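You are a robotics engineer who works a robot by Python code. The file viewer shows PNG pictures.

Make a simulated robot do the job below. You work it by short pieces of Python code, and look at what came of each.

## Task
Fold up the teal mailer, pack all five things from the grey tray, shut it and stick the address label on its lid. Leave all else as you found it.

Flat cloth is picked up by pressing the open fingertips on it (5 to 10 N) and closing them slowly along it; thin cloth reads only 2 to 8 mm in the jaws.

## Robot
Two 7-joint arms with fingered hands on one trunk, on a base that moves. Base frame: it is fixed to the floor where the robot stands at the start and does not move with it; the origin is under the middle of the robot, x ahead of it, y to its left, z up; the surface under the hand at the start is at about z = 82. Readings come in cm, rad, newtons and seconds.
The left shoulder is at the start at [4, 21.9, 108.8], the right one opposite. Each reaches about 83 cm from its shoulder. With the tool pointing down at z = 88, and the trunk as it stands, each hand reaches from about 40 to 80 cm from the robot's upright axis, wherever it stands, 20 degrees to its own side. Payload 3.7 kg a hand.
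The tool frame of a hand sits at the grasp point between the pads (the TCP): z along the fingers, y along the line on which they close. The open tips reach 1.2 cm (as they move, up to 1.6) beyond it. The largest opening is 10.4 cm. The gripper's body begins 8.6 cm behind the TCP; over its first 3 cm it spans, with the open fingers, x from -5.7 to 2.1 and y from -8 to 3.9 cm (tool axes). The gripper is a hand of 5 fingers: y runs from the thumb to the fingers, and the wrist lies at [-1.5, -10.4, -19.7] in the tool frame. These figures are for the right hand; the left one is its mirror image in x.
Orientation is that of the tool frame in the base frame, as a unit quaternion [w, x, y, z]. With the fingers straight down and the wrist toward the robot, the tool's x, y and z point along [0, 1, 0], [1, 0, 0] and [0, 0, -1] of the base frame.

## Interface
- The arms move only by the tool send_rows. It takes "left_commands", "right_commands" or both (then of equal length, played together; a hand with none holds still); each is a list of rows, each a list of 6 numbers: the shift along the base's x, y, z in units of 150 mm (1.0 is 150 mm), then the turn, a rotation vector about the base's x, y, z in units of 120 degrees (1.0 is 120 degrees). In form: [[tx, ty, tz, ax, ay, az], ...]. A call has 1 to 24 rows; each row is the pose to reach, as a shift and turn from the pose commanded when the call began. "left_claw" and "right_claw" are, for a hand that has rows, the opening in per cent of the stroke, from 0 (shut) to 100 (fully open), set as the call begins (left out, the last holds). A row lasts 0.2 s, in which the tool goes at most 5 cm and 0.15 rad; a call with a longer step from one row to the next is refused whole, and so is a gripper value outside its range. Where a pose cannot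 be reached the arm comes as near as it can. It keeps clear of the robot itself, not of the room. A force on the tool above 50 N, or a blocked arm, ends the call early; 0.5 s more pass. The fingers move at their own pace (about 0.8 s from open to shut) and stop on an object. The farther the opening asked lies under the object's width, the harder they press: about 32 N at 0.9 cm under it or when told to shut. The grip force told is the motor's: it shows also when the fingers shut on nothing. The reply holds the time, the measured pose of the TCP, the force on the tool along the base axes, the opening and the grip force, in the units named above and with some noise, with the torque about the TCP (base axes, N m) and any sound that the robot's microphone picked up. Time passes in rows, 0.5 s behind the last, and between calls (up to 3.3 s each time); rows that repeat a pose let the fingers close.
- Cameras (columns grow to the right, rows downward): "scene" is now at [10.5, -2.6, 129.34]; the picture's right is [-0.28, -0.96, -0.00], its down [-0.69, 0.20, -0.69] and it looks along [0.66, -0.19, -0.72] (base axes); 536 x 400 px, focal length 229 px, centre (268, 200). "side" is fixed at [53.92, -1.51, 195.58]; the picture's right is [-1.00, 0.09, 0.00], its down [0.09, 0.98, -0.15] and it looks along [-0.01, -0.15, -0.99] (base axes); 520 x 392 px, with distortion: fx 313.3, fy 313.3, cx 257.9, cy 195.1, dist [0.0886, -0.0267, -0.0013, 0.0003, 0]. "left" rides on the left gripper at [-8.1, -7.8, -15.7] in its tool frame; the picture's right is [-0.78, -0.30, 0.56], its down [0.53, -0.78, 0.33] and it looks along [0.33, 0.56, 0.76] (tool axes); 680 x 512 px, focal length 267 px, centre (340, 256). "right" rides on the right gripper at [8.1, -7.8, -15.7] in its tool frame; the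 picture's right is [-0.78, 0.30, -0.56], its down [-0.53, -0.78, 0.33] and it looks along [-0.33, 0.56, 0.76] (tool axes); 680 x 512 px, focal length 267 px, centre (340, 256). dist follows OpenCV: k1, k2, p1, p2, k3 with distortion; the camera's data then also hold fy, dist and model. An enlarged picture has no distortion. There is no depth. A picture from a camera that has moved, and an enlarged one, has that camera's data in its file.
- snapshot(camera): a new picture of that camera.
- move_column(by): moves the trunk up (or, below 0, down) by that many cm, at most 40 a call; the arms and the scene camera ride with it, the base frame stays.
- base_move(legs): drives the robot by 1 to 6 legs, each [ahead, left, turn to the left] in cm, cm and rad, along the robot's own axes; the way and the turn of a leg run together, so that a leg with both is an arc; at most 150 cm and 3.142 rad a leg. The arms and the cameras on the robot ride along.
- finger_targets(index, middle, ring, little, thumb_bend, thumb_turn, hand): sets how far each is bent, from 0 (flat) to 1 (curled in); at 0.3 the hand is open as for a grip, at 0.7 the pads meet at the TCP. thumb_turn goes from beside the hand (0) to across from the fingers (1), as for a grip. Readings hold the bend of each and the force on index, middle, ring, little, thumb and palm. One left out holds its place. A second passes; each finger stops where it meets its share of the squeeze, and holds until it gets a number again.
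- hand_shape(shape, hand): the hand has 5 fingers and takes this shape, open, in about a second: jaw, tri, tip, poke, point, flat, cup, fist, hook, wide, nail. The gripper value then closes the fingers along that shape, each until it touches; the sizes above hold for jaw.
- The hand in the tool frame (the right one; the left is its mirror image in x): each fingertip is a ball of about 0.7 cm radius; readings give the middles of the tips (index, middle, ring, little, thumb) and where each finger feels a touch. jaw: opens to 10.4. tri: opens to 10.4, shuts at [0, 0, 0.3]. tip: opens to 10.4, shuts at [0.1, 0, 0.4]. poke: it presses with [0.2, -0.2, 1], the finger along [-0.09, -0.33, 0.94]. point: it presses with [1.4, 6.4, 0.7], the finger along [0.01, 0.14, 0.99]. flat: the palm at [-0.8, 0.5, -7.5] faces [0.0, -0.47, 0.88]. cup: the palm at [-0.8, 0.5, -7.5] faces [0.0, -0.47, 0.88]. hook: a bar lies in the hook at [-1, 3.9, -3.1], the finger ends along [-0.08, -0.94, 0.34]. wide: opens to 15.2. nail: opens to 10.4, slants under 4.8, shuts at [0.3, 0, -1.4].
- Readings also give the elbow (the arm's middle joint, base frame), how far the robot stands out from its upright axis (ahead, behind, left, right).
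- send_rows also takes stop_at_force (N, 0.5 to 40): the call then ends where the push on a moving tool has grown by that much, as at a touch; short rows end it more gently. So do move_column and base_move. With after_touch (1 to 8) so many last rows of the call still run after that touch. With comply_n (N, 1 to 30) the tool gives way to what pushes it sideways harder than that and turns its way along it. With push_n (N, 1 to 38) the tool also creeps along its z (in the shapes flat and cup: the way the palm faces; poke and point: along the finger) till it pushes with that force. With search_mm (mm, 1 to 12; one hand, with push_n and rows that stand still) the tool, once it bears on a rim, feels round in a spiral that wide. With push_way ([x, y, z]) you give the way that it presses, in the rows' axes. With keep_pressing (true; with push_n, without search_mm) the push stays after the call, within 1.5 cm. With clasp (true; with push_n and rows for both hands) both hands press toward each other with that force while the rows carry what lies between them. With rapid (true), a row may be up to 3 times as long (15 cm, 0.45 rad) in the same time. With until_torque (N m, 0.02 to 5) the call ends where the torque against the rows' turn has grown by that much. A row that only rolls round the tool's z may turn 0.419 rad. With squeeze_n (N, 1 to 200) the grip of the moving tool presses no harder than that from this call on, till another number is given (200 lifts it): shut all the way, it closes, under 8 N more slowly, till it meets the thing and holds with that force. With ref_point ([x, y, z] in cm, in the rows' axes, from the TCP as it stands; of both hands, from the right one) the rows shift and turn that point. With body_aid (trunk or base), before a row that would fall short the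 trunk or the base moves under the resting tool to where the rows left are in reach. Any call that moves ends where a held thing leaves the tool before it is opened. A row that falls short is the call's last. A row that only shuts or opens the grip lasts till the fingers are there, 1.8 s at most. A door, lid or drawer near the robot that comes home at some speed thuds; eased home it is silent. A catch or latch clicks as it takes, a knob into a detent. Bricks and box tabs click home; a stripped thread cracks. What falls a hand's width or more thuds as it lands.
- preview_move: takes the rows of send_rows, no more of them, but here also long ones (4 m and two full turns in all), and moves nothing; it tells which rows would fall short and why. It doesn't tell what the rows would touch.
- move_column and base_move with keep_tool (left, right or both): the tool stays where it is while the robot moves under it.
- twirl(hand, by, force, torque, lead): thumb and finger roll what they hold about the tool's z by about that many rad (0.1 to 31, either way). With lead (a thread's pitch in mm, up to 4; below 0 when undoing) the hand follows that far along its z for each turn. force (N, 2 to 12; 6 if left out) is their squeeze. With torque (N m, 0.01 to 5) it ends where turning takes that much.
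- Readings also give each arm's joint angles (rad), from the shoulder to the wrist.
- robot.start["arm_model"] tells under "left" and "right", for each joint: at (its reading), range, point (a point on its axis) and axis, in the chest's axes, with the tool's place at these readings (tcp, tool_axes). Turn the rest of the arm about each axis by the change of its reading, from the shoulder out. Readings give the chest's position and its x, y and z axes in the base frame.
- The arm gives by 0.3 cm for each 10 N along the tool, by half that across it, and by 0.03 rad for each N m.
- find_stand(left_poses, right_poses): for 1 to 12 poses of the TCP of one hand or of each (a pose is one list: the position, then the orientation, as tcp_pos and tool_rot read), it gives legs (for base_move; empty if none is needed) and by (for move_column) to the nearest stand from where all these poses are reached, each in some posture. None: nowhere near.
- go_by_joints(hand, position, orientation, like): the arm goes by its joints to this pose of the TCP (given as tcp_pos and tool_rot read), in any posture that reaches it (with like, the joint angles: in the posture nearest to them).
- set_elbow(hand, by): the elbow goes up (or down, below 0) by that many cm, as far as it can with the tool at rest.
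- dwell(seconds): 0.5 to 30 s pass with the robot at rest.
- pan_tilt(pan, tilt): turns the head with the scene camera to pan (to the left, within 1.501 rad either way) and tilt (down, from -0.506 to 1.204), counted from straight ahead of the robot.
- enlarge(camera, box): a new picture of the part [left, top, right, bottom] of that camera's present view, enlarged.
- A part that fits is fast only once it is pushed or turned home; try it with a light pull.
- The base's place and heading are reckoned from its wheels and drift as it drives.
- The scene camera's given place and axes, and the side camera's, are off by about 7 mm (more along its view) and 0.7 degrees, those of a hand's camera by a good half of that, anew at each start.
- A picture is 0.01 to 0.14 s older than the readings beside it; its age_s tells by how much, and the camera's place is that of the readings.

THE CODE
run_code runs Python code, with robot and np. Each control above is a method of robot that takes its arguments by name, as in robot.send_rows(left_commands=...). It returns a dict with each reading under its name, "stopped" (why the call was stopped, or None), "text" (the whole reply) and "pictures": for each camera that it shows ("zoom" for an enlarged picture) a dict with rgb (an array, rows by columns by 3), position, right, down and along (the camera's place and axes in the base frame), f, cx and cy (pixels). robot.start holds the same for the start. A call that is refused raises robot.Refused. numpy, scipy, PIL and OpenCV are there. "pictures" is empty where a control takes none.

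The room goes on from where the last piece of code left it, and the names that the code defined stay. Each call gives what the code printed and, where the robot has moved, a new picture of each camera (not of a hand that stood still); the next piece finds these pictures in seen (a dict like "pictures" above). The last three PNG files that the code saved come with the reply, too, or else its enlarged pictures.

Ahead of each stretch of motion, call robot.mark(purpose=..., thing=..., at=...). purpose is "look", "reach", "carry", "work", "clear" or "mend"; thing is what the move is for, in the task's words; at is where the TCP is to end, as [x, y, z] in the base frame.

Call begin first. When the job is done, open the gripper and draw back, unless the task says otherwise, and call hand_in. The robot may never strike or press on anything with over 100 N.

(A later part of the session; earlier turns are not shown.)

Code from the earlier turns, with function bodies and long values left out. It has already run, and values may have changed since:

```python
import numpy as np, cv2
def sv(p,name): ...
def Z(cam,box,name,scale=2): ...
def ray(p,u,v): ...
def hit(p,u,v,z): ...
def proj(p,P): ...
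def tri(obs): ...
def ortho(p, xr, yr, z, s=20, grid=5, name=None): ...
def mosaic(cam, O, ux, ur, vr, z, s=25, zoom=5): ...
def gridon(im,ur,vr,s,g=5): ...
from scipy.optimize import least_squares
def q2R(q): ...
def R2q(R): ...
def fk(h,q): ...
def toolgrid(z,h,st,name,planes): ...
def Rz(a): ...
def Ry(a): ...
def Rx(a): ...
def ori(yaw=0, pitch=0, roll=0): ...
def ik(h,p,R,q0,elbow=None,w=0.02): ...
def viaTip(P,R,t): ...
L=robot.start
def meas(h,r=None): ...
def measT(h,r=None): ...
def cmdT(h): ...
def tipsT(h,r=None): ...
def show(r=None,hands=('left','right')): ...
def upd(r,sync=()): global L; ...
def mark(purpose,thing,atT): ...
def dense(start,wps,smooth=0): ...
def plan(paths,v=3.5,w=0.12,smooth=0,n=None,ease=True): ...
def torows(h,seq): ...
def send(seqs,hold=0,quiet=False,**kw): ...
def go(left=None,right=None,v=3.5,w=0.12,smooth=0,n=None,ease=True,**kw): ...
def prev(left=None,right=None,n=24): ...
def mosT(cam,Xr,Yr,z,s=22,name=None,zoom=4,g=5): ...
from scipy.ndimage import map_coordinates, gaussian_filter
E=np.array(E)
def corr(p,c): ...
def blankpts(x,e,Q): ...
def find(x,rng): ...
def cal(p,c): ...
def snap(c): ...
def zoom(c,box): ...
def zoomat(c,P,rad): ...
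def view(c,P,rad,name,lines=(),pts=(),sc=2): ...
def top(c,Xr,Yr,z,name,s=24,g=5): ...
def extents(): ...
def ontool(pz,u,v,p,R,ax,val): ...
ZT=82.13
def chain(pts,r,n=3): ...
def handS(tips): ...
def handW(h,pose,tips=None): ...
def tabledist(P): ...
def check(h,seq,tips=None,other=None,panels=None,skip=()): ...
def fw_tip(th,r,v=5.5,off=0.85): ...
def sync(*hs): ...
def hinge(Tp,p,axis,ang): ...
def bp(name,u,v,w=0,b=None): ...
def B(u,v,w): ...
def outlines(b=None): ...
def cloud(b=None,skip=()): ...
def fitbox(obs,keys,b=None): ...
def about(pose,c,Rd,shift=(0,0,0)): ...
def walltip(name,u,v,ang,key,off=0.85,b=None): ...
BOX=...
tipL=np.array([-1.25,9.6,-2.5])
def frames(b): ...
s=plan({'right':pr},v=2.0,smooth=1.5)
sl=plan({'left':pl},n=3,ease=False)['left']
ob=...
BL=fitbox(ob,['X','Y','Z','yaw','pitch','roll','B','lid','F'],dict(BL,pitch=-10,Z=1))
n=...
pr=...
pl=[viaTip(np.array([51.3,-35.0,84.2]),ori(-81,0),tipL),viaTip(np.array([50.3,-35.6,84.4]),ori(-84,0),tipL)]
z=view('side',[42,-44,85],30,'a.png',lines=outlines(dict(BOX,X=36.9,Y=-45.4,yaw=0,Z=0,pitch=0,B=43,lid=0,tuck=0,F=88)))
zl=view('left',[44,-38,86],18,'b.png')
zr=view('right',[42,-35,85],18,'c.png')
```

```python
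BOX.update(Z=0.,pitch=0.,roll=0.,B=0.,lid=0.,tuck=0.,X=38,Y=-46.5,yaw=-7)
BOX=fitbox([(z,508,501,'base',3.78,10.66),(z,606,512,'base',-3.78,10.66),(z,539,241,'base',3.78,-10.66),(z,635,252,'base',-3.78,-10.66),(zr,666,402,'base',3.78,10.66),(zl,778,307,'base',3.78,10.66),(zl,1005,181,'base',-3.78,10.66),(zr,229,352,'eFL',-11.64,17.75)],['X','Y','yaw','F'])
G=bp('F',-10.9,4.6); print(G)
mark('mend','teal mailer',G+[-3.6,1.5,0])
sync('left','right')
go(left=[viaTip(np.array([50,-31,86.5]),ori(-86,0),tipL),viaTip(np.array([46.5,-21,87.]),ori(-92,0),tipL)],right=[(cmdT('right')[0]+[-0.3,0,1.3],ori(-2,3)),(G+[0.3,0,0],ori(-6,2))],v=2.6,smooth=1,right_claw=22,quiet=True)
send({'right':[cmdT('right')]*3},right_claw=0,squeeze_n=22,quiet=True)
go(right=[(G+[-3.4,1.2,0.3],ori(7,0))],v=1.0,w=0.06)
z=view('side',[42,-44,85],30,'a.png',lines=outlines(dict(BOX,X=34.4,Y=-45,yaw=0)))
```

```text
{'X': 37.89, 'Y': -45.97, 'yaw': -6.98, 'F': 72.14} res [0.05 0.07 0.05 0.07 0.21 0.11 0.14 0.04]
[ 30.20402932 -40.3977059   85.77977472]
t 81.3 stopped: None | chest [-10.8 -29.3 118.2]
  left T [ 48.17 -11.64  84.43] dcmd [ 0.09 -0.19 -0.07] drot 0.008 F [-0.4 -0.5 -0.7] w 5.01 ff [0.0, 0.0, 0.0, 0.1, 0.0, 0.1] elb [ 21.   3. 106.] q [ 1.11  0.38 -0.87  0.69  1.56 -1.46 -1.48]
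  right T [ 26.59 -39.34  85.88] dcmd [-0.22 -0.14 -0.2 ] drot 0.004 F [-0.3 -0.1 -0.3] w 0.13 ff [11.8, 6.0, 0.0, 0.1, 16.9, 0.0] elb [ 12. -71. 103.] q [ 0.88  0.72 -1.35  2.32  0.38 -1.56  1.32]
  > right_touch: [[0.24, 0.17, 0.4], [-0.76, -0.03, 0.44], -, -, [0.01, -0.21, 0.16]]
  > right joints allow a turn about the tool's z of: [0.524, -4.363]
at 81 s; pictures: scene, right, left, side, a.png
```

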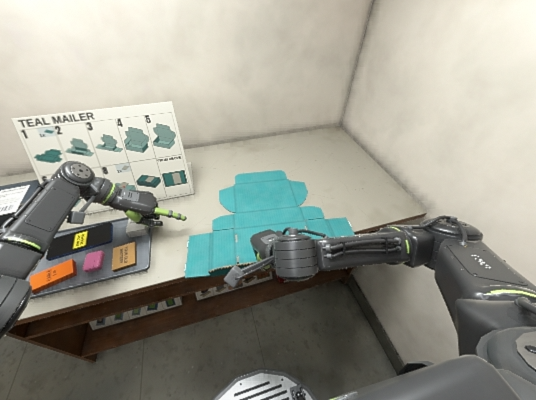

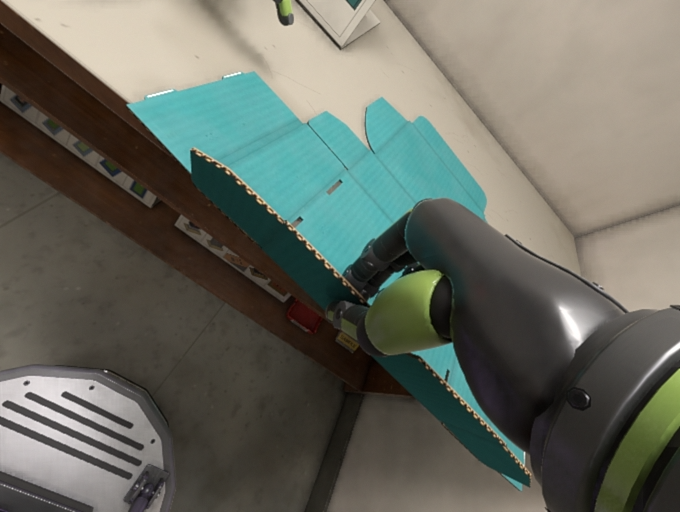

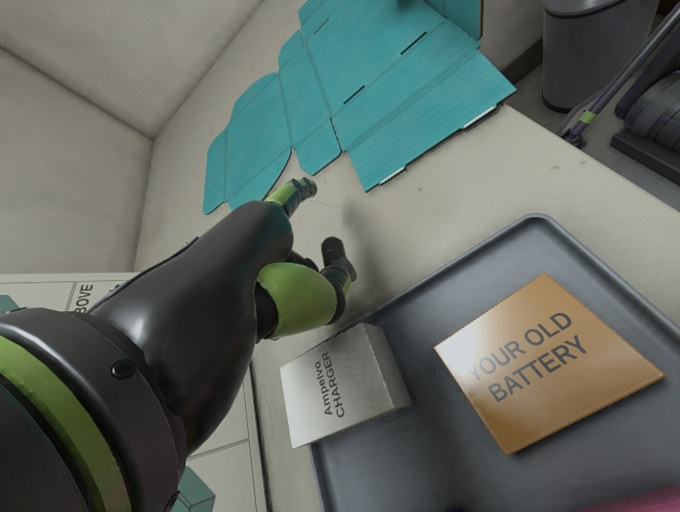

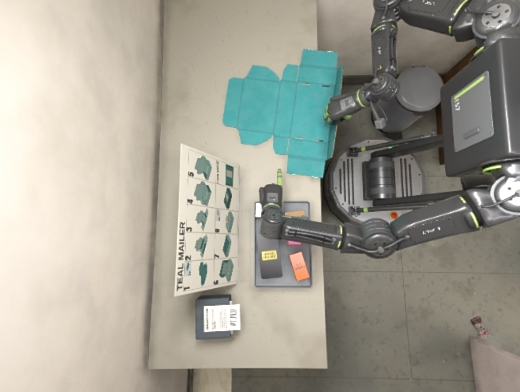

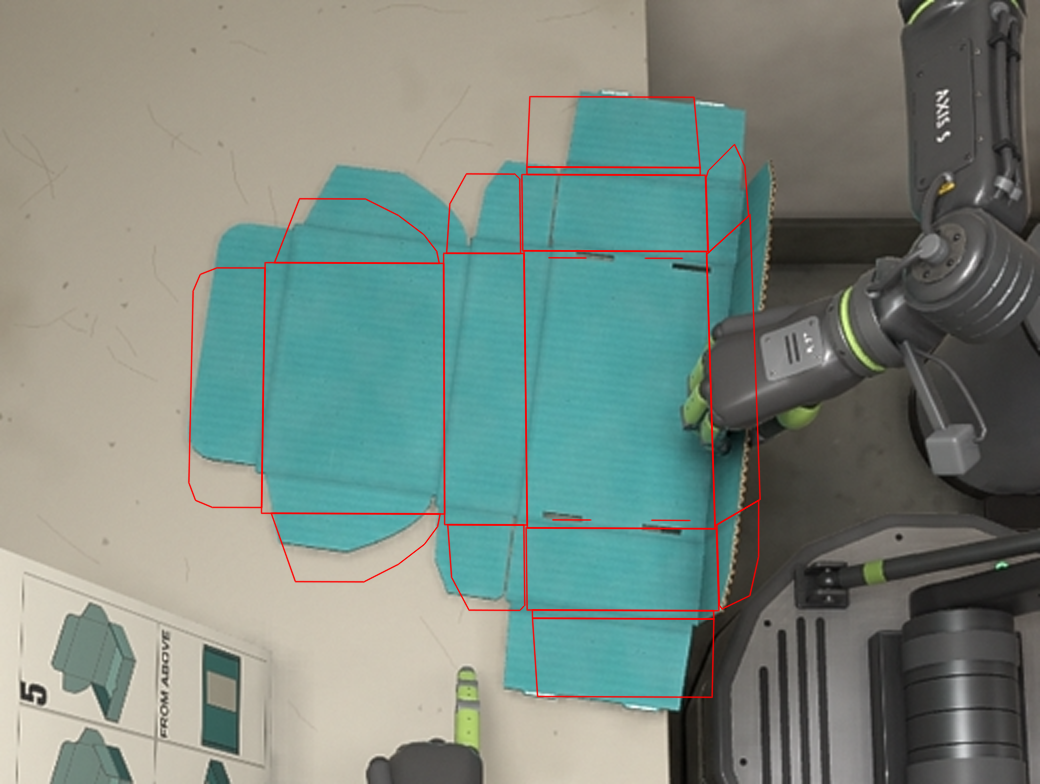

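```python
p,R=cmdT('right')
go(right=[(p+[1.0,-0.7,0],ori(5,0))],v=0.6,w=0.05,quiet=True)
z=view('side',[42,-44,85],30,'a.png')
def autofit(keys,cams=('side',),b=None,panels=None,rngs=(14,8,4),rad=28,P0=None,verbose=True):
    # fit free outer edges against teal/non-teal borders
    b=dict(b or BOX); pics=[zoomat(c,P0 if P0 is not None else bp('base',5,0,0,b),rad) for c in cams]
    EE=[]
    for e in E:
        u,v=e[0]*0.995,e[1]*0.995; n='L' if v>0 else 'R'
        nm=('i'+n if abs(u)<7 else ('eF'+n if abs(v)>11.15 else 'F') if u<0 else 'eB'+n if u<13.4 else 'd'+n if u<27.4 else 'tuck')
        if panels is None or nm in panels: EE.append((nm,u,v,e[2:4],e[4:6]))
    def pts(bb,du=0,dn=0):
        F=frames(bb); return np.array([F[nm][:3,:3]@np.r_[np.array([u,v])+du*t+dn*n,0.04]+F[nm][:3,3] for nm,u,v,t,n in EE])
    x0=np.array([b[k] for k in keys],float); x=x0.copy()
    for rng in rngs:
        bb=dict(b,**dict(zip(keys,x))); obs=[]
        for q in pics:
            im=q['rgb'].astype(float); T=gaussian_filter((im[...,1]+im[...,2])/2-im[...,0],0.6)
            a=proj(q,pts(bb)); t=proj(q,pts(bb,0.2))-a; o=proj(q,pts(bb,0,0.2))-a
            t/=np.linalg.norm(t,axis=1)[:,None]; n=np.c_[-t[:,1],t[:,0]]; n*=np.sign((n*o).sum(1))[:,None]
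            s=np.arange(-rng-2,rng+2.01,0.25); Gd=a[:,None]+s[None,:,None]*n[:,None]; H,W=T.shape
            ins=((Gd[...,0]>1)&(Gd[...,0]<W-2)&(Gd[...,1]>1)&(Gd[...,1]<H-2)).all(1)
            V=map_coordinates(T,[Gd[...,1]-0.5,Gd[...,0]-0.5],order=1); g=V[:,:-4]-V[:,4:]; k=g.argmax(1); ss=s[2:-2]
            ok=ins&(g.max(1)>14)&(k>2)&(k<len(ss)-3)&(V[:,0]>25)&(V[:,-1]<10); idx=np.where(ok)[0]
            obs.append((idx,a[idx]+n[idx]*ss[k[idx]][:,None],n[idx]))
        def f(x):
            P=pts(dict(b,**dict(zip(keys,x)))); return np.concatenate([((proj(q,P[i])-pos)*n).sum(1) for q,(i,pos,n) in zip(pics,obs)]+[0.05*(x-x0)])
        r=least_squares(f,x,loss='cauchy',f_scale=0.8); x=r.x
    if verbose: print({k:round(float(v),2) for k,v in zip(keys,x)},[len(o[0]) for o in obs],'med res %.2f'%np.median(np.abs(r.fun[:-len(x)])))
    return dict(b,**dict(zip(keys,map(float,x))))
BOX.update(X=34.7,Y=-45.3,yaw=-6.5)
BOX=autofit(['X','Y','yaw'],panels=('iL','iR','eBL','eBR','dL','dR','tuck'))
z=view('side',[42,-44,85],30,'a.png',lines=outlines())
```

```text
{'X': 34.73, 'Y': -45.11, 'yaw': -6.6} [137] med res 0.27
at 82 s; pictures: scene, right, side, a.png
```

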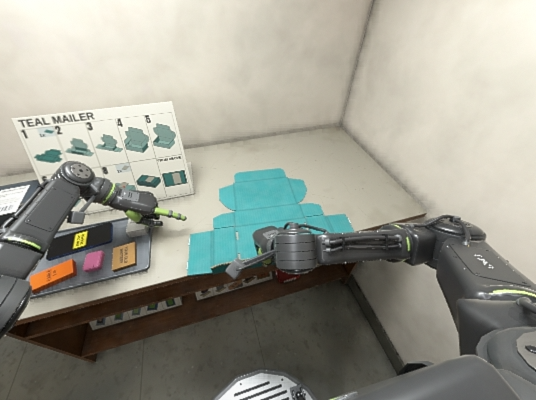

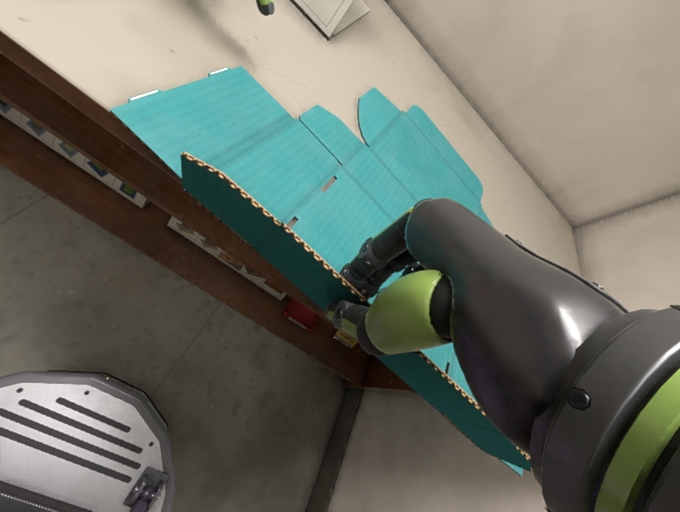

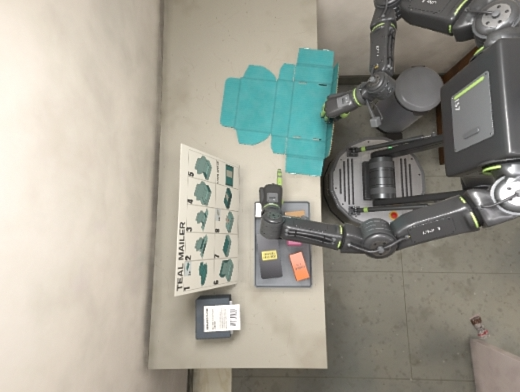

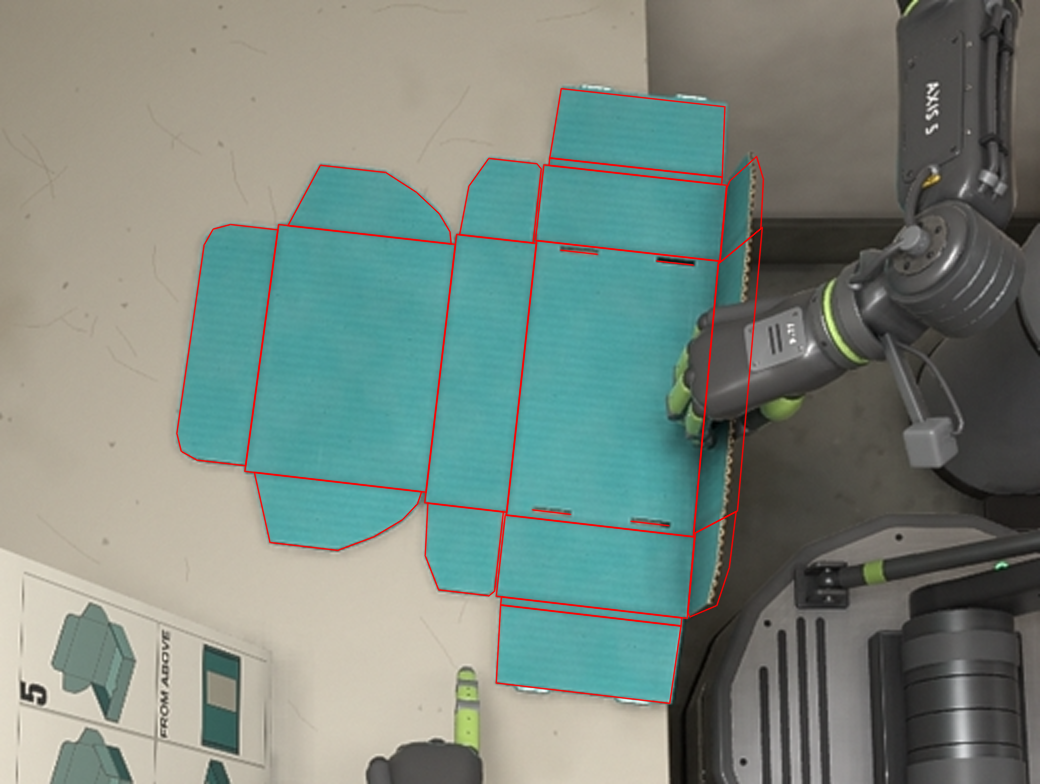

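```python
BOX['F']=72.
sync('right'); p,R=cmdT('right')
Hp=B(-3.7,0.27,0); Hp[2]=83.65; HR=ori(BOX['yaw']+68,1.2)
mark('reach','base of the teal mailer',Hp)
pr=[(p+[0,0,0.3],R),(p+[1.2,-0.5,5.2],ori(12,0)),(Hp+[0,0,7],ori(50,1)),(Hp+[0,0,3],HR),(Hp,HR)]
J68=[[0.6,5.9,0.3],[-1.1,5.9,0.4],[-2.8,6,0],[-4.3,5.7,-1.9],[0,-6,0.2]]
s=plan({'right':pr},v=2.5,smooth=1.2); check('right',s['right'][2::2],tips=J68,panels=cloud(skip=('base',)))
tilt=lambda a:about((Hp+[0,0,-0.25],HR),np.array([31.28,0,ZT]),Ry(-a))
prev(right=pr+[tilt(a) for a in (10,20,30)])
```

```text
0 table 7.7 middle | other 20.2 index/index | 3.1 thumb/F, 7.6 index/F, 8.3 middle/F
1 table 7.6 middle | other 20.2 index/index | 2.0 thumb/F, 7.8 index/F, 8.8 middle/F
2 table 7.5 middle | other 20.5 index/index | 1.6 thumb/F, 7.5 thumb/eFR, 7.7 index/F
3 table 6.2 middle | other 20.8 index/index | 1.8 thumb/F, 5.8 thumb/eFR, 6.9 index/F
4 table 1.6 middle | other 20.4 ring/index | 1.0 thumb/F, 4.8 index/F, 5.0 index/sL
every row is in reach
right fingertips at the last pose, as now bent (base frame): [[26.5, -46.3, 82.8], [27.4, -47.3, 83.5], [28.3, -48.5, 84.6], [28.9, -49.2, 86.3], [26.0, -47.6, 82.9]]
at 82 s; pictures: scene, side
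```

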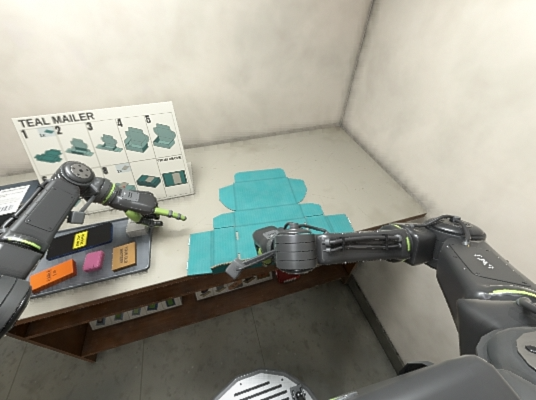

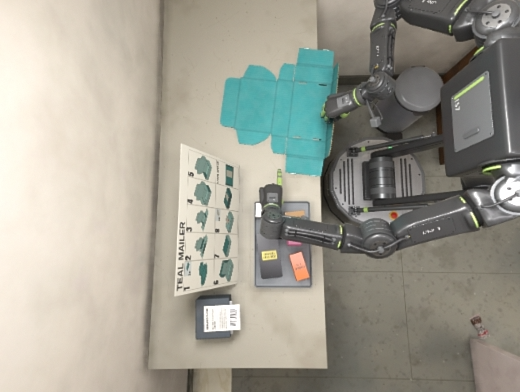

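```python
s['right']=[cmdT('right')]*2+s['right']
send(s,right_claw=68,quiet=True)
send({'right':[cmdT('right')]*2},push_n=7,keep_pressing=True)
print(tipsT('right').round(1))
if L['right_finger forces'][0]+L['right_finger forces'][1]>2:
    mark('work','teal mailer',tilt(28)[0])
    p0=cmdT('right')
    send({'right':[about(p0,np.array([31.28,0,ZT]),Ry(-a)) for a in (2,6,10.5,15,19.5,23.5,26.5,28)]},push_n=7,keep_pressing=True)
z=view('side',[42,-44,85],30,'a.png')
zl=view('left',[44,-38,86],18,'b.png')
```

```text
t 91.2 stopped: None | chest [-10.8 -29.3 118.3]
  left T [ 48.17 -11.68  84.46] dcmd [ 0.08 -0.23 -0.04] drot 0.008 F [-0.1 -0.1  0.1] w 5.01 ff [0.0, 0.0, 0.0, 0.1, 0.1, 0.0] elb [ 21.   2. 106.] q [ 1.11  0.38 -0.87  0.69  1.56 -1.46 -1.48]
  right T [ 31.28 -44.53  83.44] dcmd [0. 0. 0.] drot 0.000 F [-0.  -1.   2.8] w 9.84 ff [0.0, 2.3, 0.1, 0.0, 0.5, 0.0] elb [  8. -77. 108.] q [ 0.97  1.   -1.35  1.95  1.27 -0.76 -0.18]
  > right_touch: [-, [-0.91, 6.15, 1.13], -, -, [0.05, -6.01, 1.01]]
  > right joints allow a turn about the tool's z of: [2.793, -3.142]
[[ 33.6 -39.1  83.4]
 [ 35.1 -39.9  83.2]
 [ 36.6 -40.7  83.5]
 [ 37.8 -41.7  85.4]
 [ 28.4 -49.8  83.1]]
t 93.3 stopped: None | chest [-10.9 -29.4 118.4]
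  left T [ 48.22 -11.61  84.42] dcmd [ 0.14 -0.16 -0.08] drot 0.008 F [-1.2 -0.2 -0.2] w 5.01 ff [0.1, 0.0, 0.0, 0.1, 0.0, 0.0] elb [ 21.   3. 106.] q [ 1.12  0.37 -0.87  0.68  1.56 -1.46 -1.48]
  right T [ 30.41 -44.6   83.  ] dcmd [0. 0. 0.] drot 0.000 F [-3.  -2.1  7.3] w 9.71 ff [0.1, 2.7, 0.1, 0.1, 4.8, 0.0] elb [  1. -79. 105.] q [ 0.55  1.08 -1.16  2.17  0.32 -0.51  0.2 ]
  > right_touch: [-, [-0.71, 6.23, 1.08], -, -, [0.16, -6.18, 0.73]]
  > right joints allow a turn about the tool's z of: [2.269, -4.363]
at 95 s; pictures: scene, right, side, a.png, b.png
```

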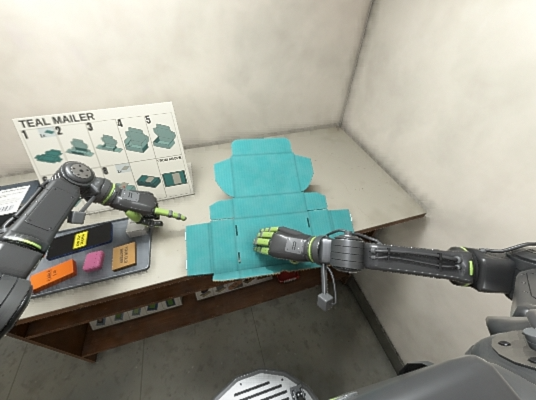

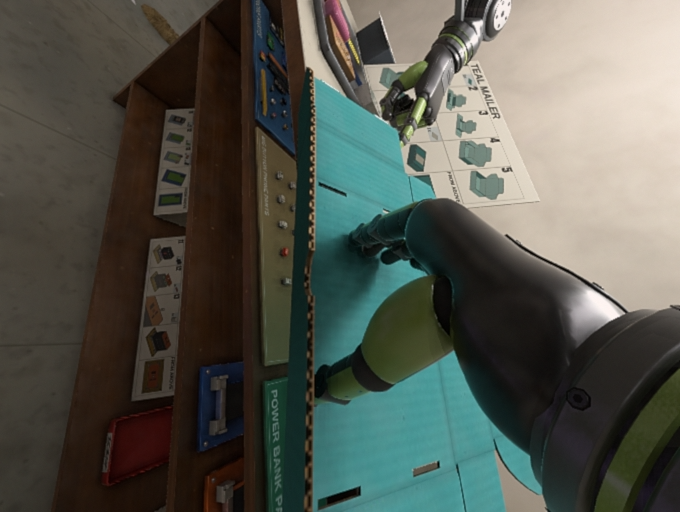

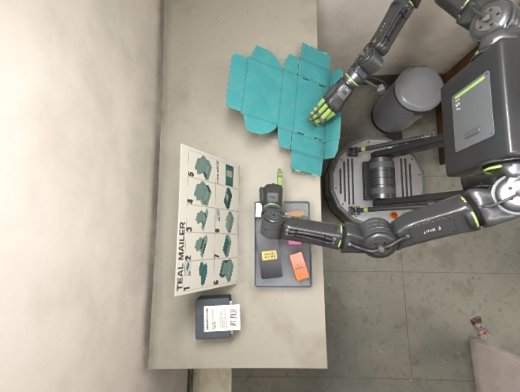

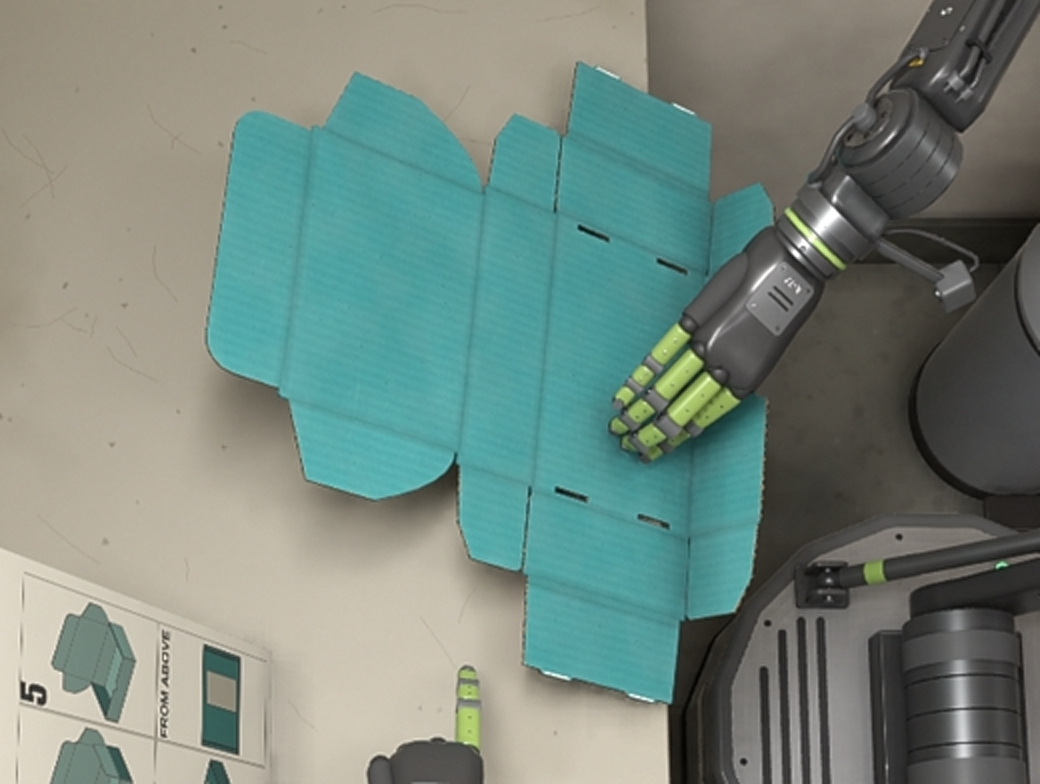

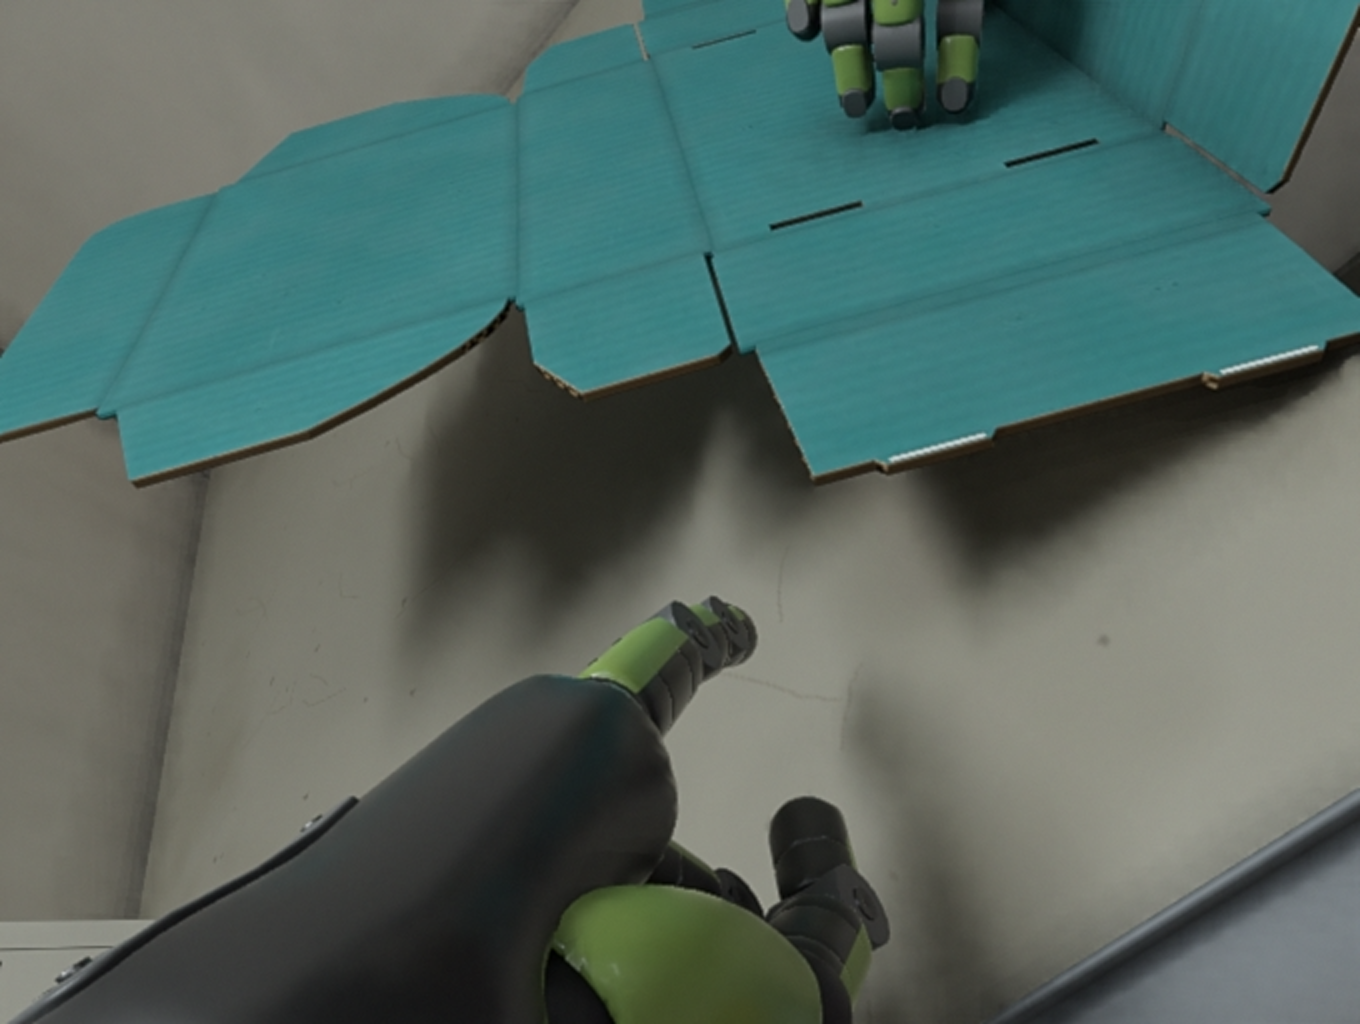

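```python
ob=[(z,571,494,'base',3.78,10.66),(z,653,521,'base',-3.78,10.66),(z,593,233,'base',3.78,-10.66),(z,672,267,'base',-3.78,-10.66),(z,578,62,'iR',6.54,-24.4),(z,306,479,'dL',24.8,15.58),(z,355,72,'dR',24.8,-15.58),(z,455,453,'B',13.6,10.2),
    (zl,814,479,'iL',6.54,24.4),(zl,581,395,'eBL',11.64,17.75),(zl,513,299,'B',13.6,10.2),(zl,816,216,'base',3.78,10.66),(zl,1051,154,'base',-3.78,10.66),(zl,134,484,'dL',24.8,15.58)]
BL=fitbox(ob,['X','Y','Z','yaw','pitch','roll','B','lid'],dict(BOX,pitch=-27,Z=1.5))
for n,u,v in (('B',12.2,7.5),('eBL',11.6,17.75),('eBL',7.8,17.75),('iL',6.5,24.4)): print(n,u,v,bp(n,u,v,0,BL).round(1))
# flat pose that results from rocking back
Tt=frames(BL)['base']; Tf=hinge(np.eye(4),[31.28,0,ZT],[0,1,0],27.5)@Tt; print(Tf.round(3))
BOX.update(X=Tf[0,3],Y=Tf[1,3],yaw=np.degrees(np.arctan2(Tf[1,0],Tf[0,0])))
yb=BOX['yaw']
ins=[viaTip(np.array([47.3,-27,84.6]),ori(-93,3),tipL),viaTip(np.array([46.6,-33,84.3]),ori(-96,6),tipL),viaTip(np.array([46.2,-38.3,84.3]),ori(-96,6),tipL)]
check('left',ins,panels=cloud(BL))
arc=[(a,viaTip(walltip('B',12.4,7.8,a,'B',0.95),ori(yb+yw,pt),tipL)) for a,yw,pt in ((42,-90,6),(55,-92,6),(70,-94,4),(85,-97,2),(100,-98,0),(112,-98,-2),(122,-98,-4),(130,-98,-6))]
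Rflat=about(cmdT('right'),np.array([31.28,0,ZT]),Ry(28))
check('left',[p for a,p in arc],other=[Rflat],panels=lambda i:cloud(dict(BOX,B=arc[i][0])))
check('right',[Rflat]*3,other=[arc[-1][1]],panels=lambda i:cloud(dict(BOX,B=(110,120,130)[i]),skip=('base',)))
prev(left=ins+[p for a,p in arc])
```

```text
{'X': 34.24, 'Y': -45.11, 'Z': 1.76, 'yaw': -7.45, 'pitch': -27.27, 'roll': 3.63, 'B': -2.54, 'lid': 1.88} res [0.08 0.07 0.05 0.03 0.03 0.05 0.07 0.18 0.04 0.1  0.06 0.08 0.07 0.11]
B 12.2 7.5 [ 45.8 -39.1  89.8]
eBL 11.6 17.75 [ 46.3 -28.8  90.1]
eBL 7.8 17.75 [ 42.9 -28.4  88.5]
iL 6.5 24.4 [ 42.4 -21.6  88.3]
[[ 9.9300e-01  1.1500e-01  0.0000e+00  3.4761e+01]
 [-1.1500e-01  9.9300e-01 -4.0000e-03 -4.5113e+01]
 [-1.0000e-03  3.0000e-03  1.0000e+00  8.2407e+01]
 [ 0.0000e+00  0.0000e+00  0.0000e+00  1.0000e+00]]
0 table 1.3 thumb | other 17.0 index/ring | 4.3 index/iL, 4.5 index/eBL, 4.5 body/iL
1 table 0.7 thumb | other 12.6 index/ring | 1.8 index/eBL, 2.3 body/eBL, 3.2 middle/eBL
2 table 0.7 thumb | other 10.1 index/ring | -0.0 body/eBL, 0.3 index/eBL, 1.3 middle/eBL
0 table 1.4 thumb | other 8.9 index/little | -1.0 body/dL, -0.7 index/B, -0.7 ring/dL
1 table 2.3 thumb | other 8.2 index/little | -1.0 body/dL, -0.8 middle/dL, -0.7 index/dL
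2 table 3.4 thumb | other 7.3 index/little | -0.7 body/dL, -0.7 index/dL, -0.3 index/lid
3 table 4.2 thumb | other 6.3 index/little | 0.2 index/B, 0.2 index/lid, 0.2 body/dL
4 table 4.6 index | other 5.3 index/little | 0.3 index/B, 0.4 index/lid, 0.8 index/dL
5 table 4.5 index | other 4.5 index/little | 0.3 index/B, 0.5 index/lid, 1.0 thumb/eBL
6 table 4.2 index | other 3.9 index/little | 0.3 index/B, 0.6 index/lid, 1.1 thumb/eBL
7 table 3.9 index | other 3.5 index/little | 0.2 index/B, 0.7 index/lid, 1.2 thumb/eBL
0 table 0.2 middle | other 3.5 little/index | 0.5 thumb/F, 0.5 body/tuck, 1.4 body/lid
1 table 0.2 middle | other 3.5 little/index | -3.5 body/tuck, -1.1 body/lid, -0.3 little/lid
2 table 0.2 middle | other 3.5 little/index | -3.4 body/lid, -3.0 body/tuck, -0.8 little/lid
left hand would fall short: row 11, 12, 13, 14, 15, 16, 17, 18, 19, 20 (row 11: the arm is stretched; short by 1.2 cm and 0.017 rad; another posture of the arm reaches the last pose; with body_aid the robot looks for a place from which the rows are in reach)
left fingertips at the last pose, as now bent (base frame): [[36.6, -41.3, 86.7], [42.0, -32.8, 91.0], [43.5, -33.1, 91.6], [44.5, -33.6, 92.0], [38.6, -35.2, 87.4]]
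at 97 s; pictures: scene, side
```

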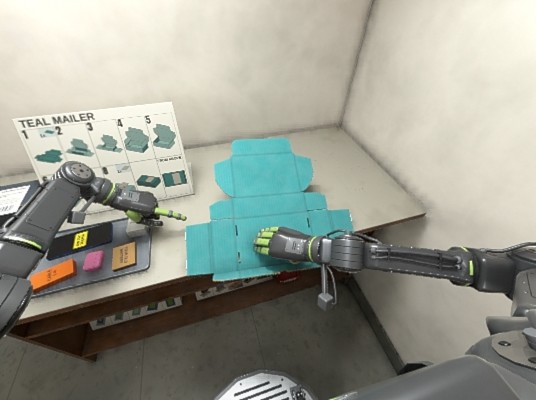

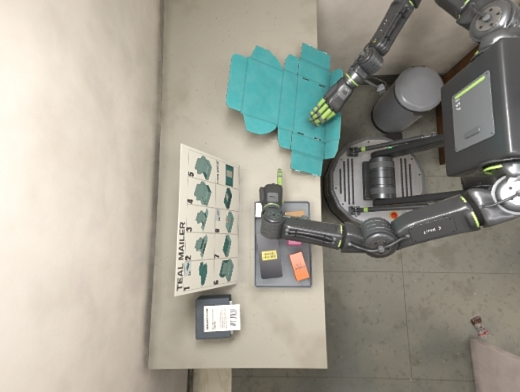

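```python
ins=[viaTip(np.array([47.6,-27,84.7]),ori(-89,3),tipL),viaTip(np.array([47.4,-33,84.4]),ori(-87,5),tipL),viaTip(np.array([47.2,-38.4,84.4]),ori(-86,5),tipL)]
arc=[(a,viaTip(walltip('B',12.5,7.9,a,'B',0.95),ori(yw,pt),tipL)) for a,yw,pt in ((48,-87,5),(60,-88,5),(72,-90,4),(85,-93,2),(100,-97,0),(112,-100,-2),(122,-102,-4),(131,-103,-6))]
prev(left=ins+[p for a,p in arc])
mark('reach','back wall of the teal mailer',ins[-1][0])
sync('left'); go(left=ins,v=2.5,smooth=1,quiet=True)
mark('work','back wall of the teal mailer',Rflat[0])
p0=cmdT('right')
send({'right':[about(p0,np.array([31.28,0,ZT]),Ry(a)) for a in (2,6,10.5,15,19.5,23.5,27,29.5,30,30,30)]},push_n=18,keep_pressing=True)
print(tipsT('right').round(1),tipsT('left')[0].round(1))
z=view('side',[42,-44,85],30,'a.png',lines=outlines(dict(BOX,B=45)))
zr=view('right',[44,-38,86],18,'b.png',lines=outlines(dict(BOX,B=45)))
```

```text
every row is in reach
left fingertips at the last pose, as now bent (base frame): [[36.5, -41.2, 86.8], [41.7, -32.5, 91.0], [43.2, -32.8, 91.7], [44.2, -33.2, 92.1], [38.3, -35.0, 87.4]]
t 103.4 stopped: None | chest [-11.2 -29.4 118.4]
  left T [ 47.63 -28.69  80.8 ] dcmd [-0.17  0.3  -0.27] drot 0.016 F [ 3.1  1.8 -6.1] w 4.86 ff [7.0, 0.0, 0.0, 0.0, 0.0, 0.0] elb [ 21.  -6. 104.] q [ 1.04  0.1  -0.87  0.67  1.44 -1.2  -1.24]
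  right T [ 31.22 -44.39  84.11] dcmd [0. 0. 0.] drot 0.000 F [-12.5  -6.9  22.1] w 10.31 ff [0.1, 24.5, 0.0, 0.1, 0.0, 0.0] elb [  9. -77. 108.] q [ 0.99  1.   -1.35  1.93  1.35 -0.74 -0.24]
  > left_touch: [[-1.37, 7.06, -5.66], -, -, -, -]
  > right_touch: [-, [-1.48, 5.71, 1.31], -, -, -]
  > right joints allow a turn about the tool's z of: [2.793, -2.967]
[[ 33.3 -39.2  84.1]
 [ 34.7 -40.   83.9]
 [ 36.4 -40.5  84.4]
 [ 37.7 -41.5  86.2]
 [ 28.4 -49.6  83.6]] [ 47.6 -37.9  83.7]
at 103 s; pictures: scene, right, left, side, a.png, b.png
```

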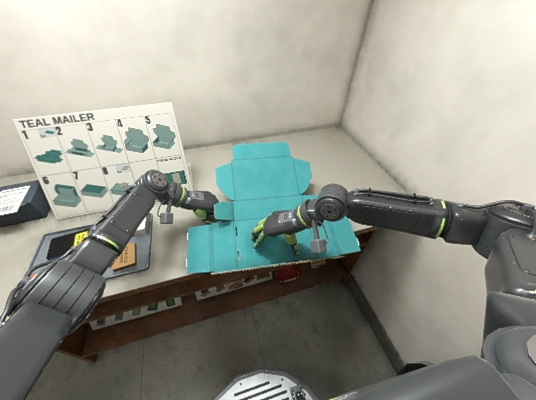

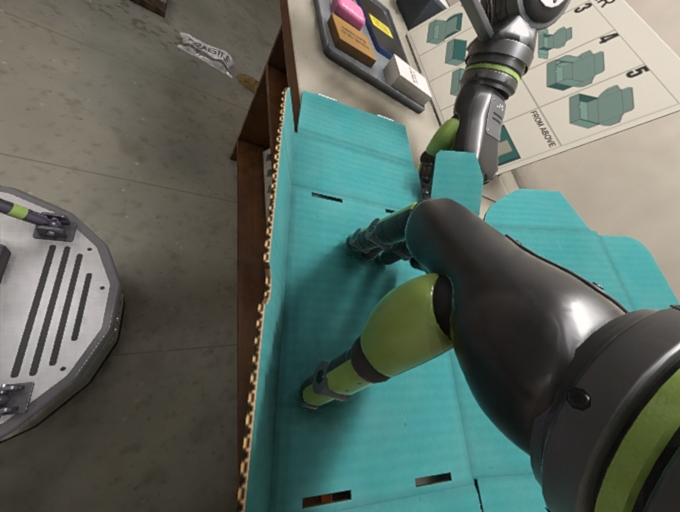

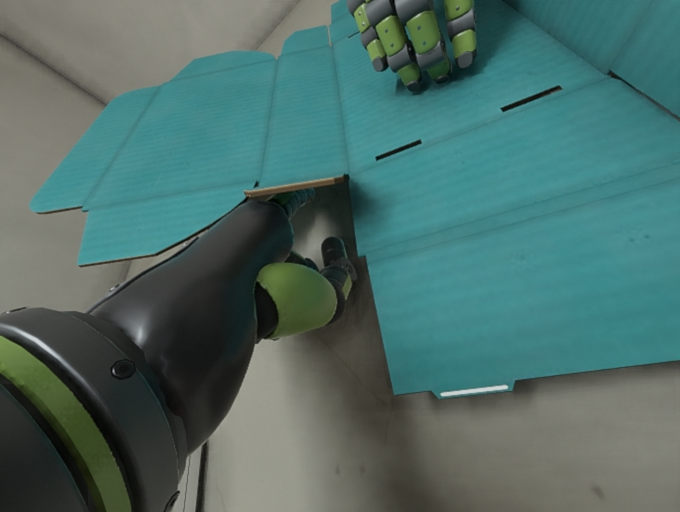

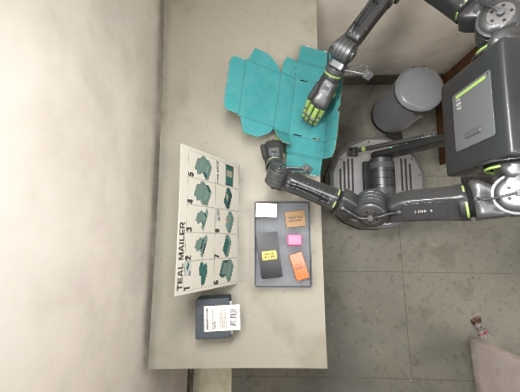

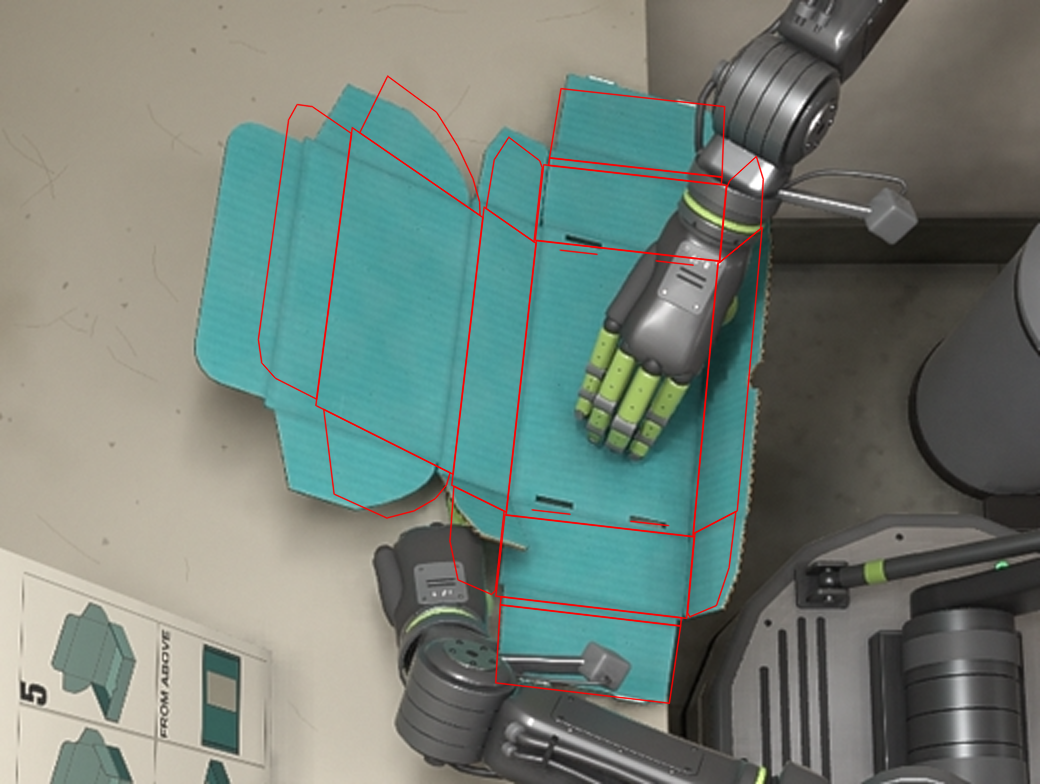

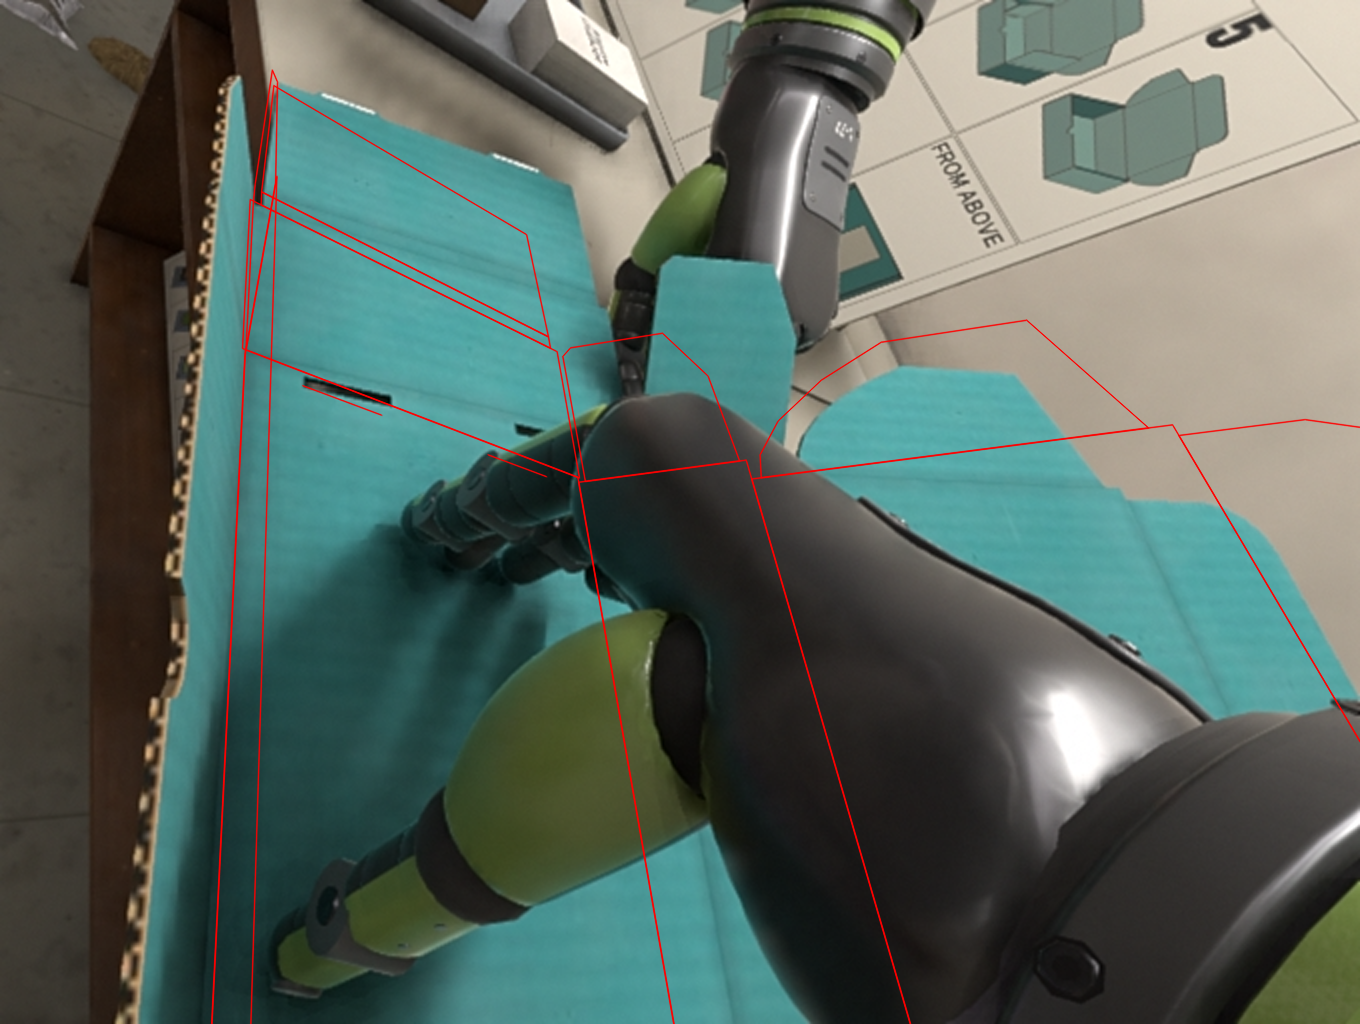

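```python
r=robot.snapshot(camera='side'); print({k:r[k] for k in ('time_s','right_ft_force','left_ft_force','right_tcp_pos','right_finger forces') if k in r})
send({'right':[cmdT('right')]*2},push_n=26,keep_pressing=True,quiet=True)
arc1=[viaTip(walltip('B',u,7.9,a,'B',0.95),ori(yw,pt),tipL) for a,u,yw,pt in ((40,13.6,-85,5),(52,14.0,-86,5),(64,14.0,-88,5),(76,13.7,-91,4),(88,13.3,-94,2))]
go(left=arc1,v=0.9,w=0.06,smooth=0.6)
print(tipsT('right').round(1),tipsT('left')[0].round(1))
z=view('side',[42,-44,85],30,'a.png',lines=outlines(dict(BOX,B=88)))
zs=view('scene',[40,-44,88],30,'b.png',lines=outlines(dict(BOX,B=88)))
```

```text
{}
t 106.6 stopped: None | chest [-10.8 -29.3 118.2]
  left T [ 45.95 -28.12  85.16] dcmd [ 0.1   0.71 -0.33] drot 0.025 F [ 6.2  7.9 -6.4] w 5.08 ff [18.8, 0.0, 0.1, 0.1, 0.0, 0.0] elb [ 22.  -4. 105.] q [ 1.09  0.17 -0.94  0.86  1.47 -1.32 -1.16]
  right T [ 31.74 -44.11  83.52] dcmd [ 0.35  0.23 -0.33] drot 0.010 F [-2.8 -3.2 25.1] w 10.23 ff [0.0, 26.2, 0.0, 0.1, 0.0, 0.0] elb [  9. -77. 108.] q [ 0.97  0.99 -1.35  1.92  1.32 -0.71 -0.23]
  > left_touch: [[-1.57, 7.14, -5.97], -, -, -, -]
  > right_touch: [-, [-1.6, 6.03, 1.11], -, -, -]
  > left joints allow a turn about the tool's z of: [0.349, -3.142]
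[[ 33.8 -39.   83.5]
 [ 35.4 -39.6  83.4]
 [ 36.9 -40.3  83.9]
 [ 38.2 -41.3  85.7]
 [ 28.9 -49.3  83. ]] [ 43.8 -37.6  87.9]
at 107 s; pictures: scene, right, left, side, a.png, b.png
```

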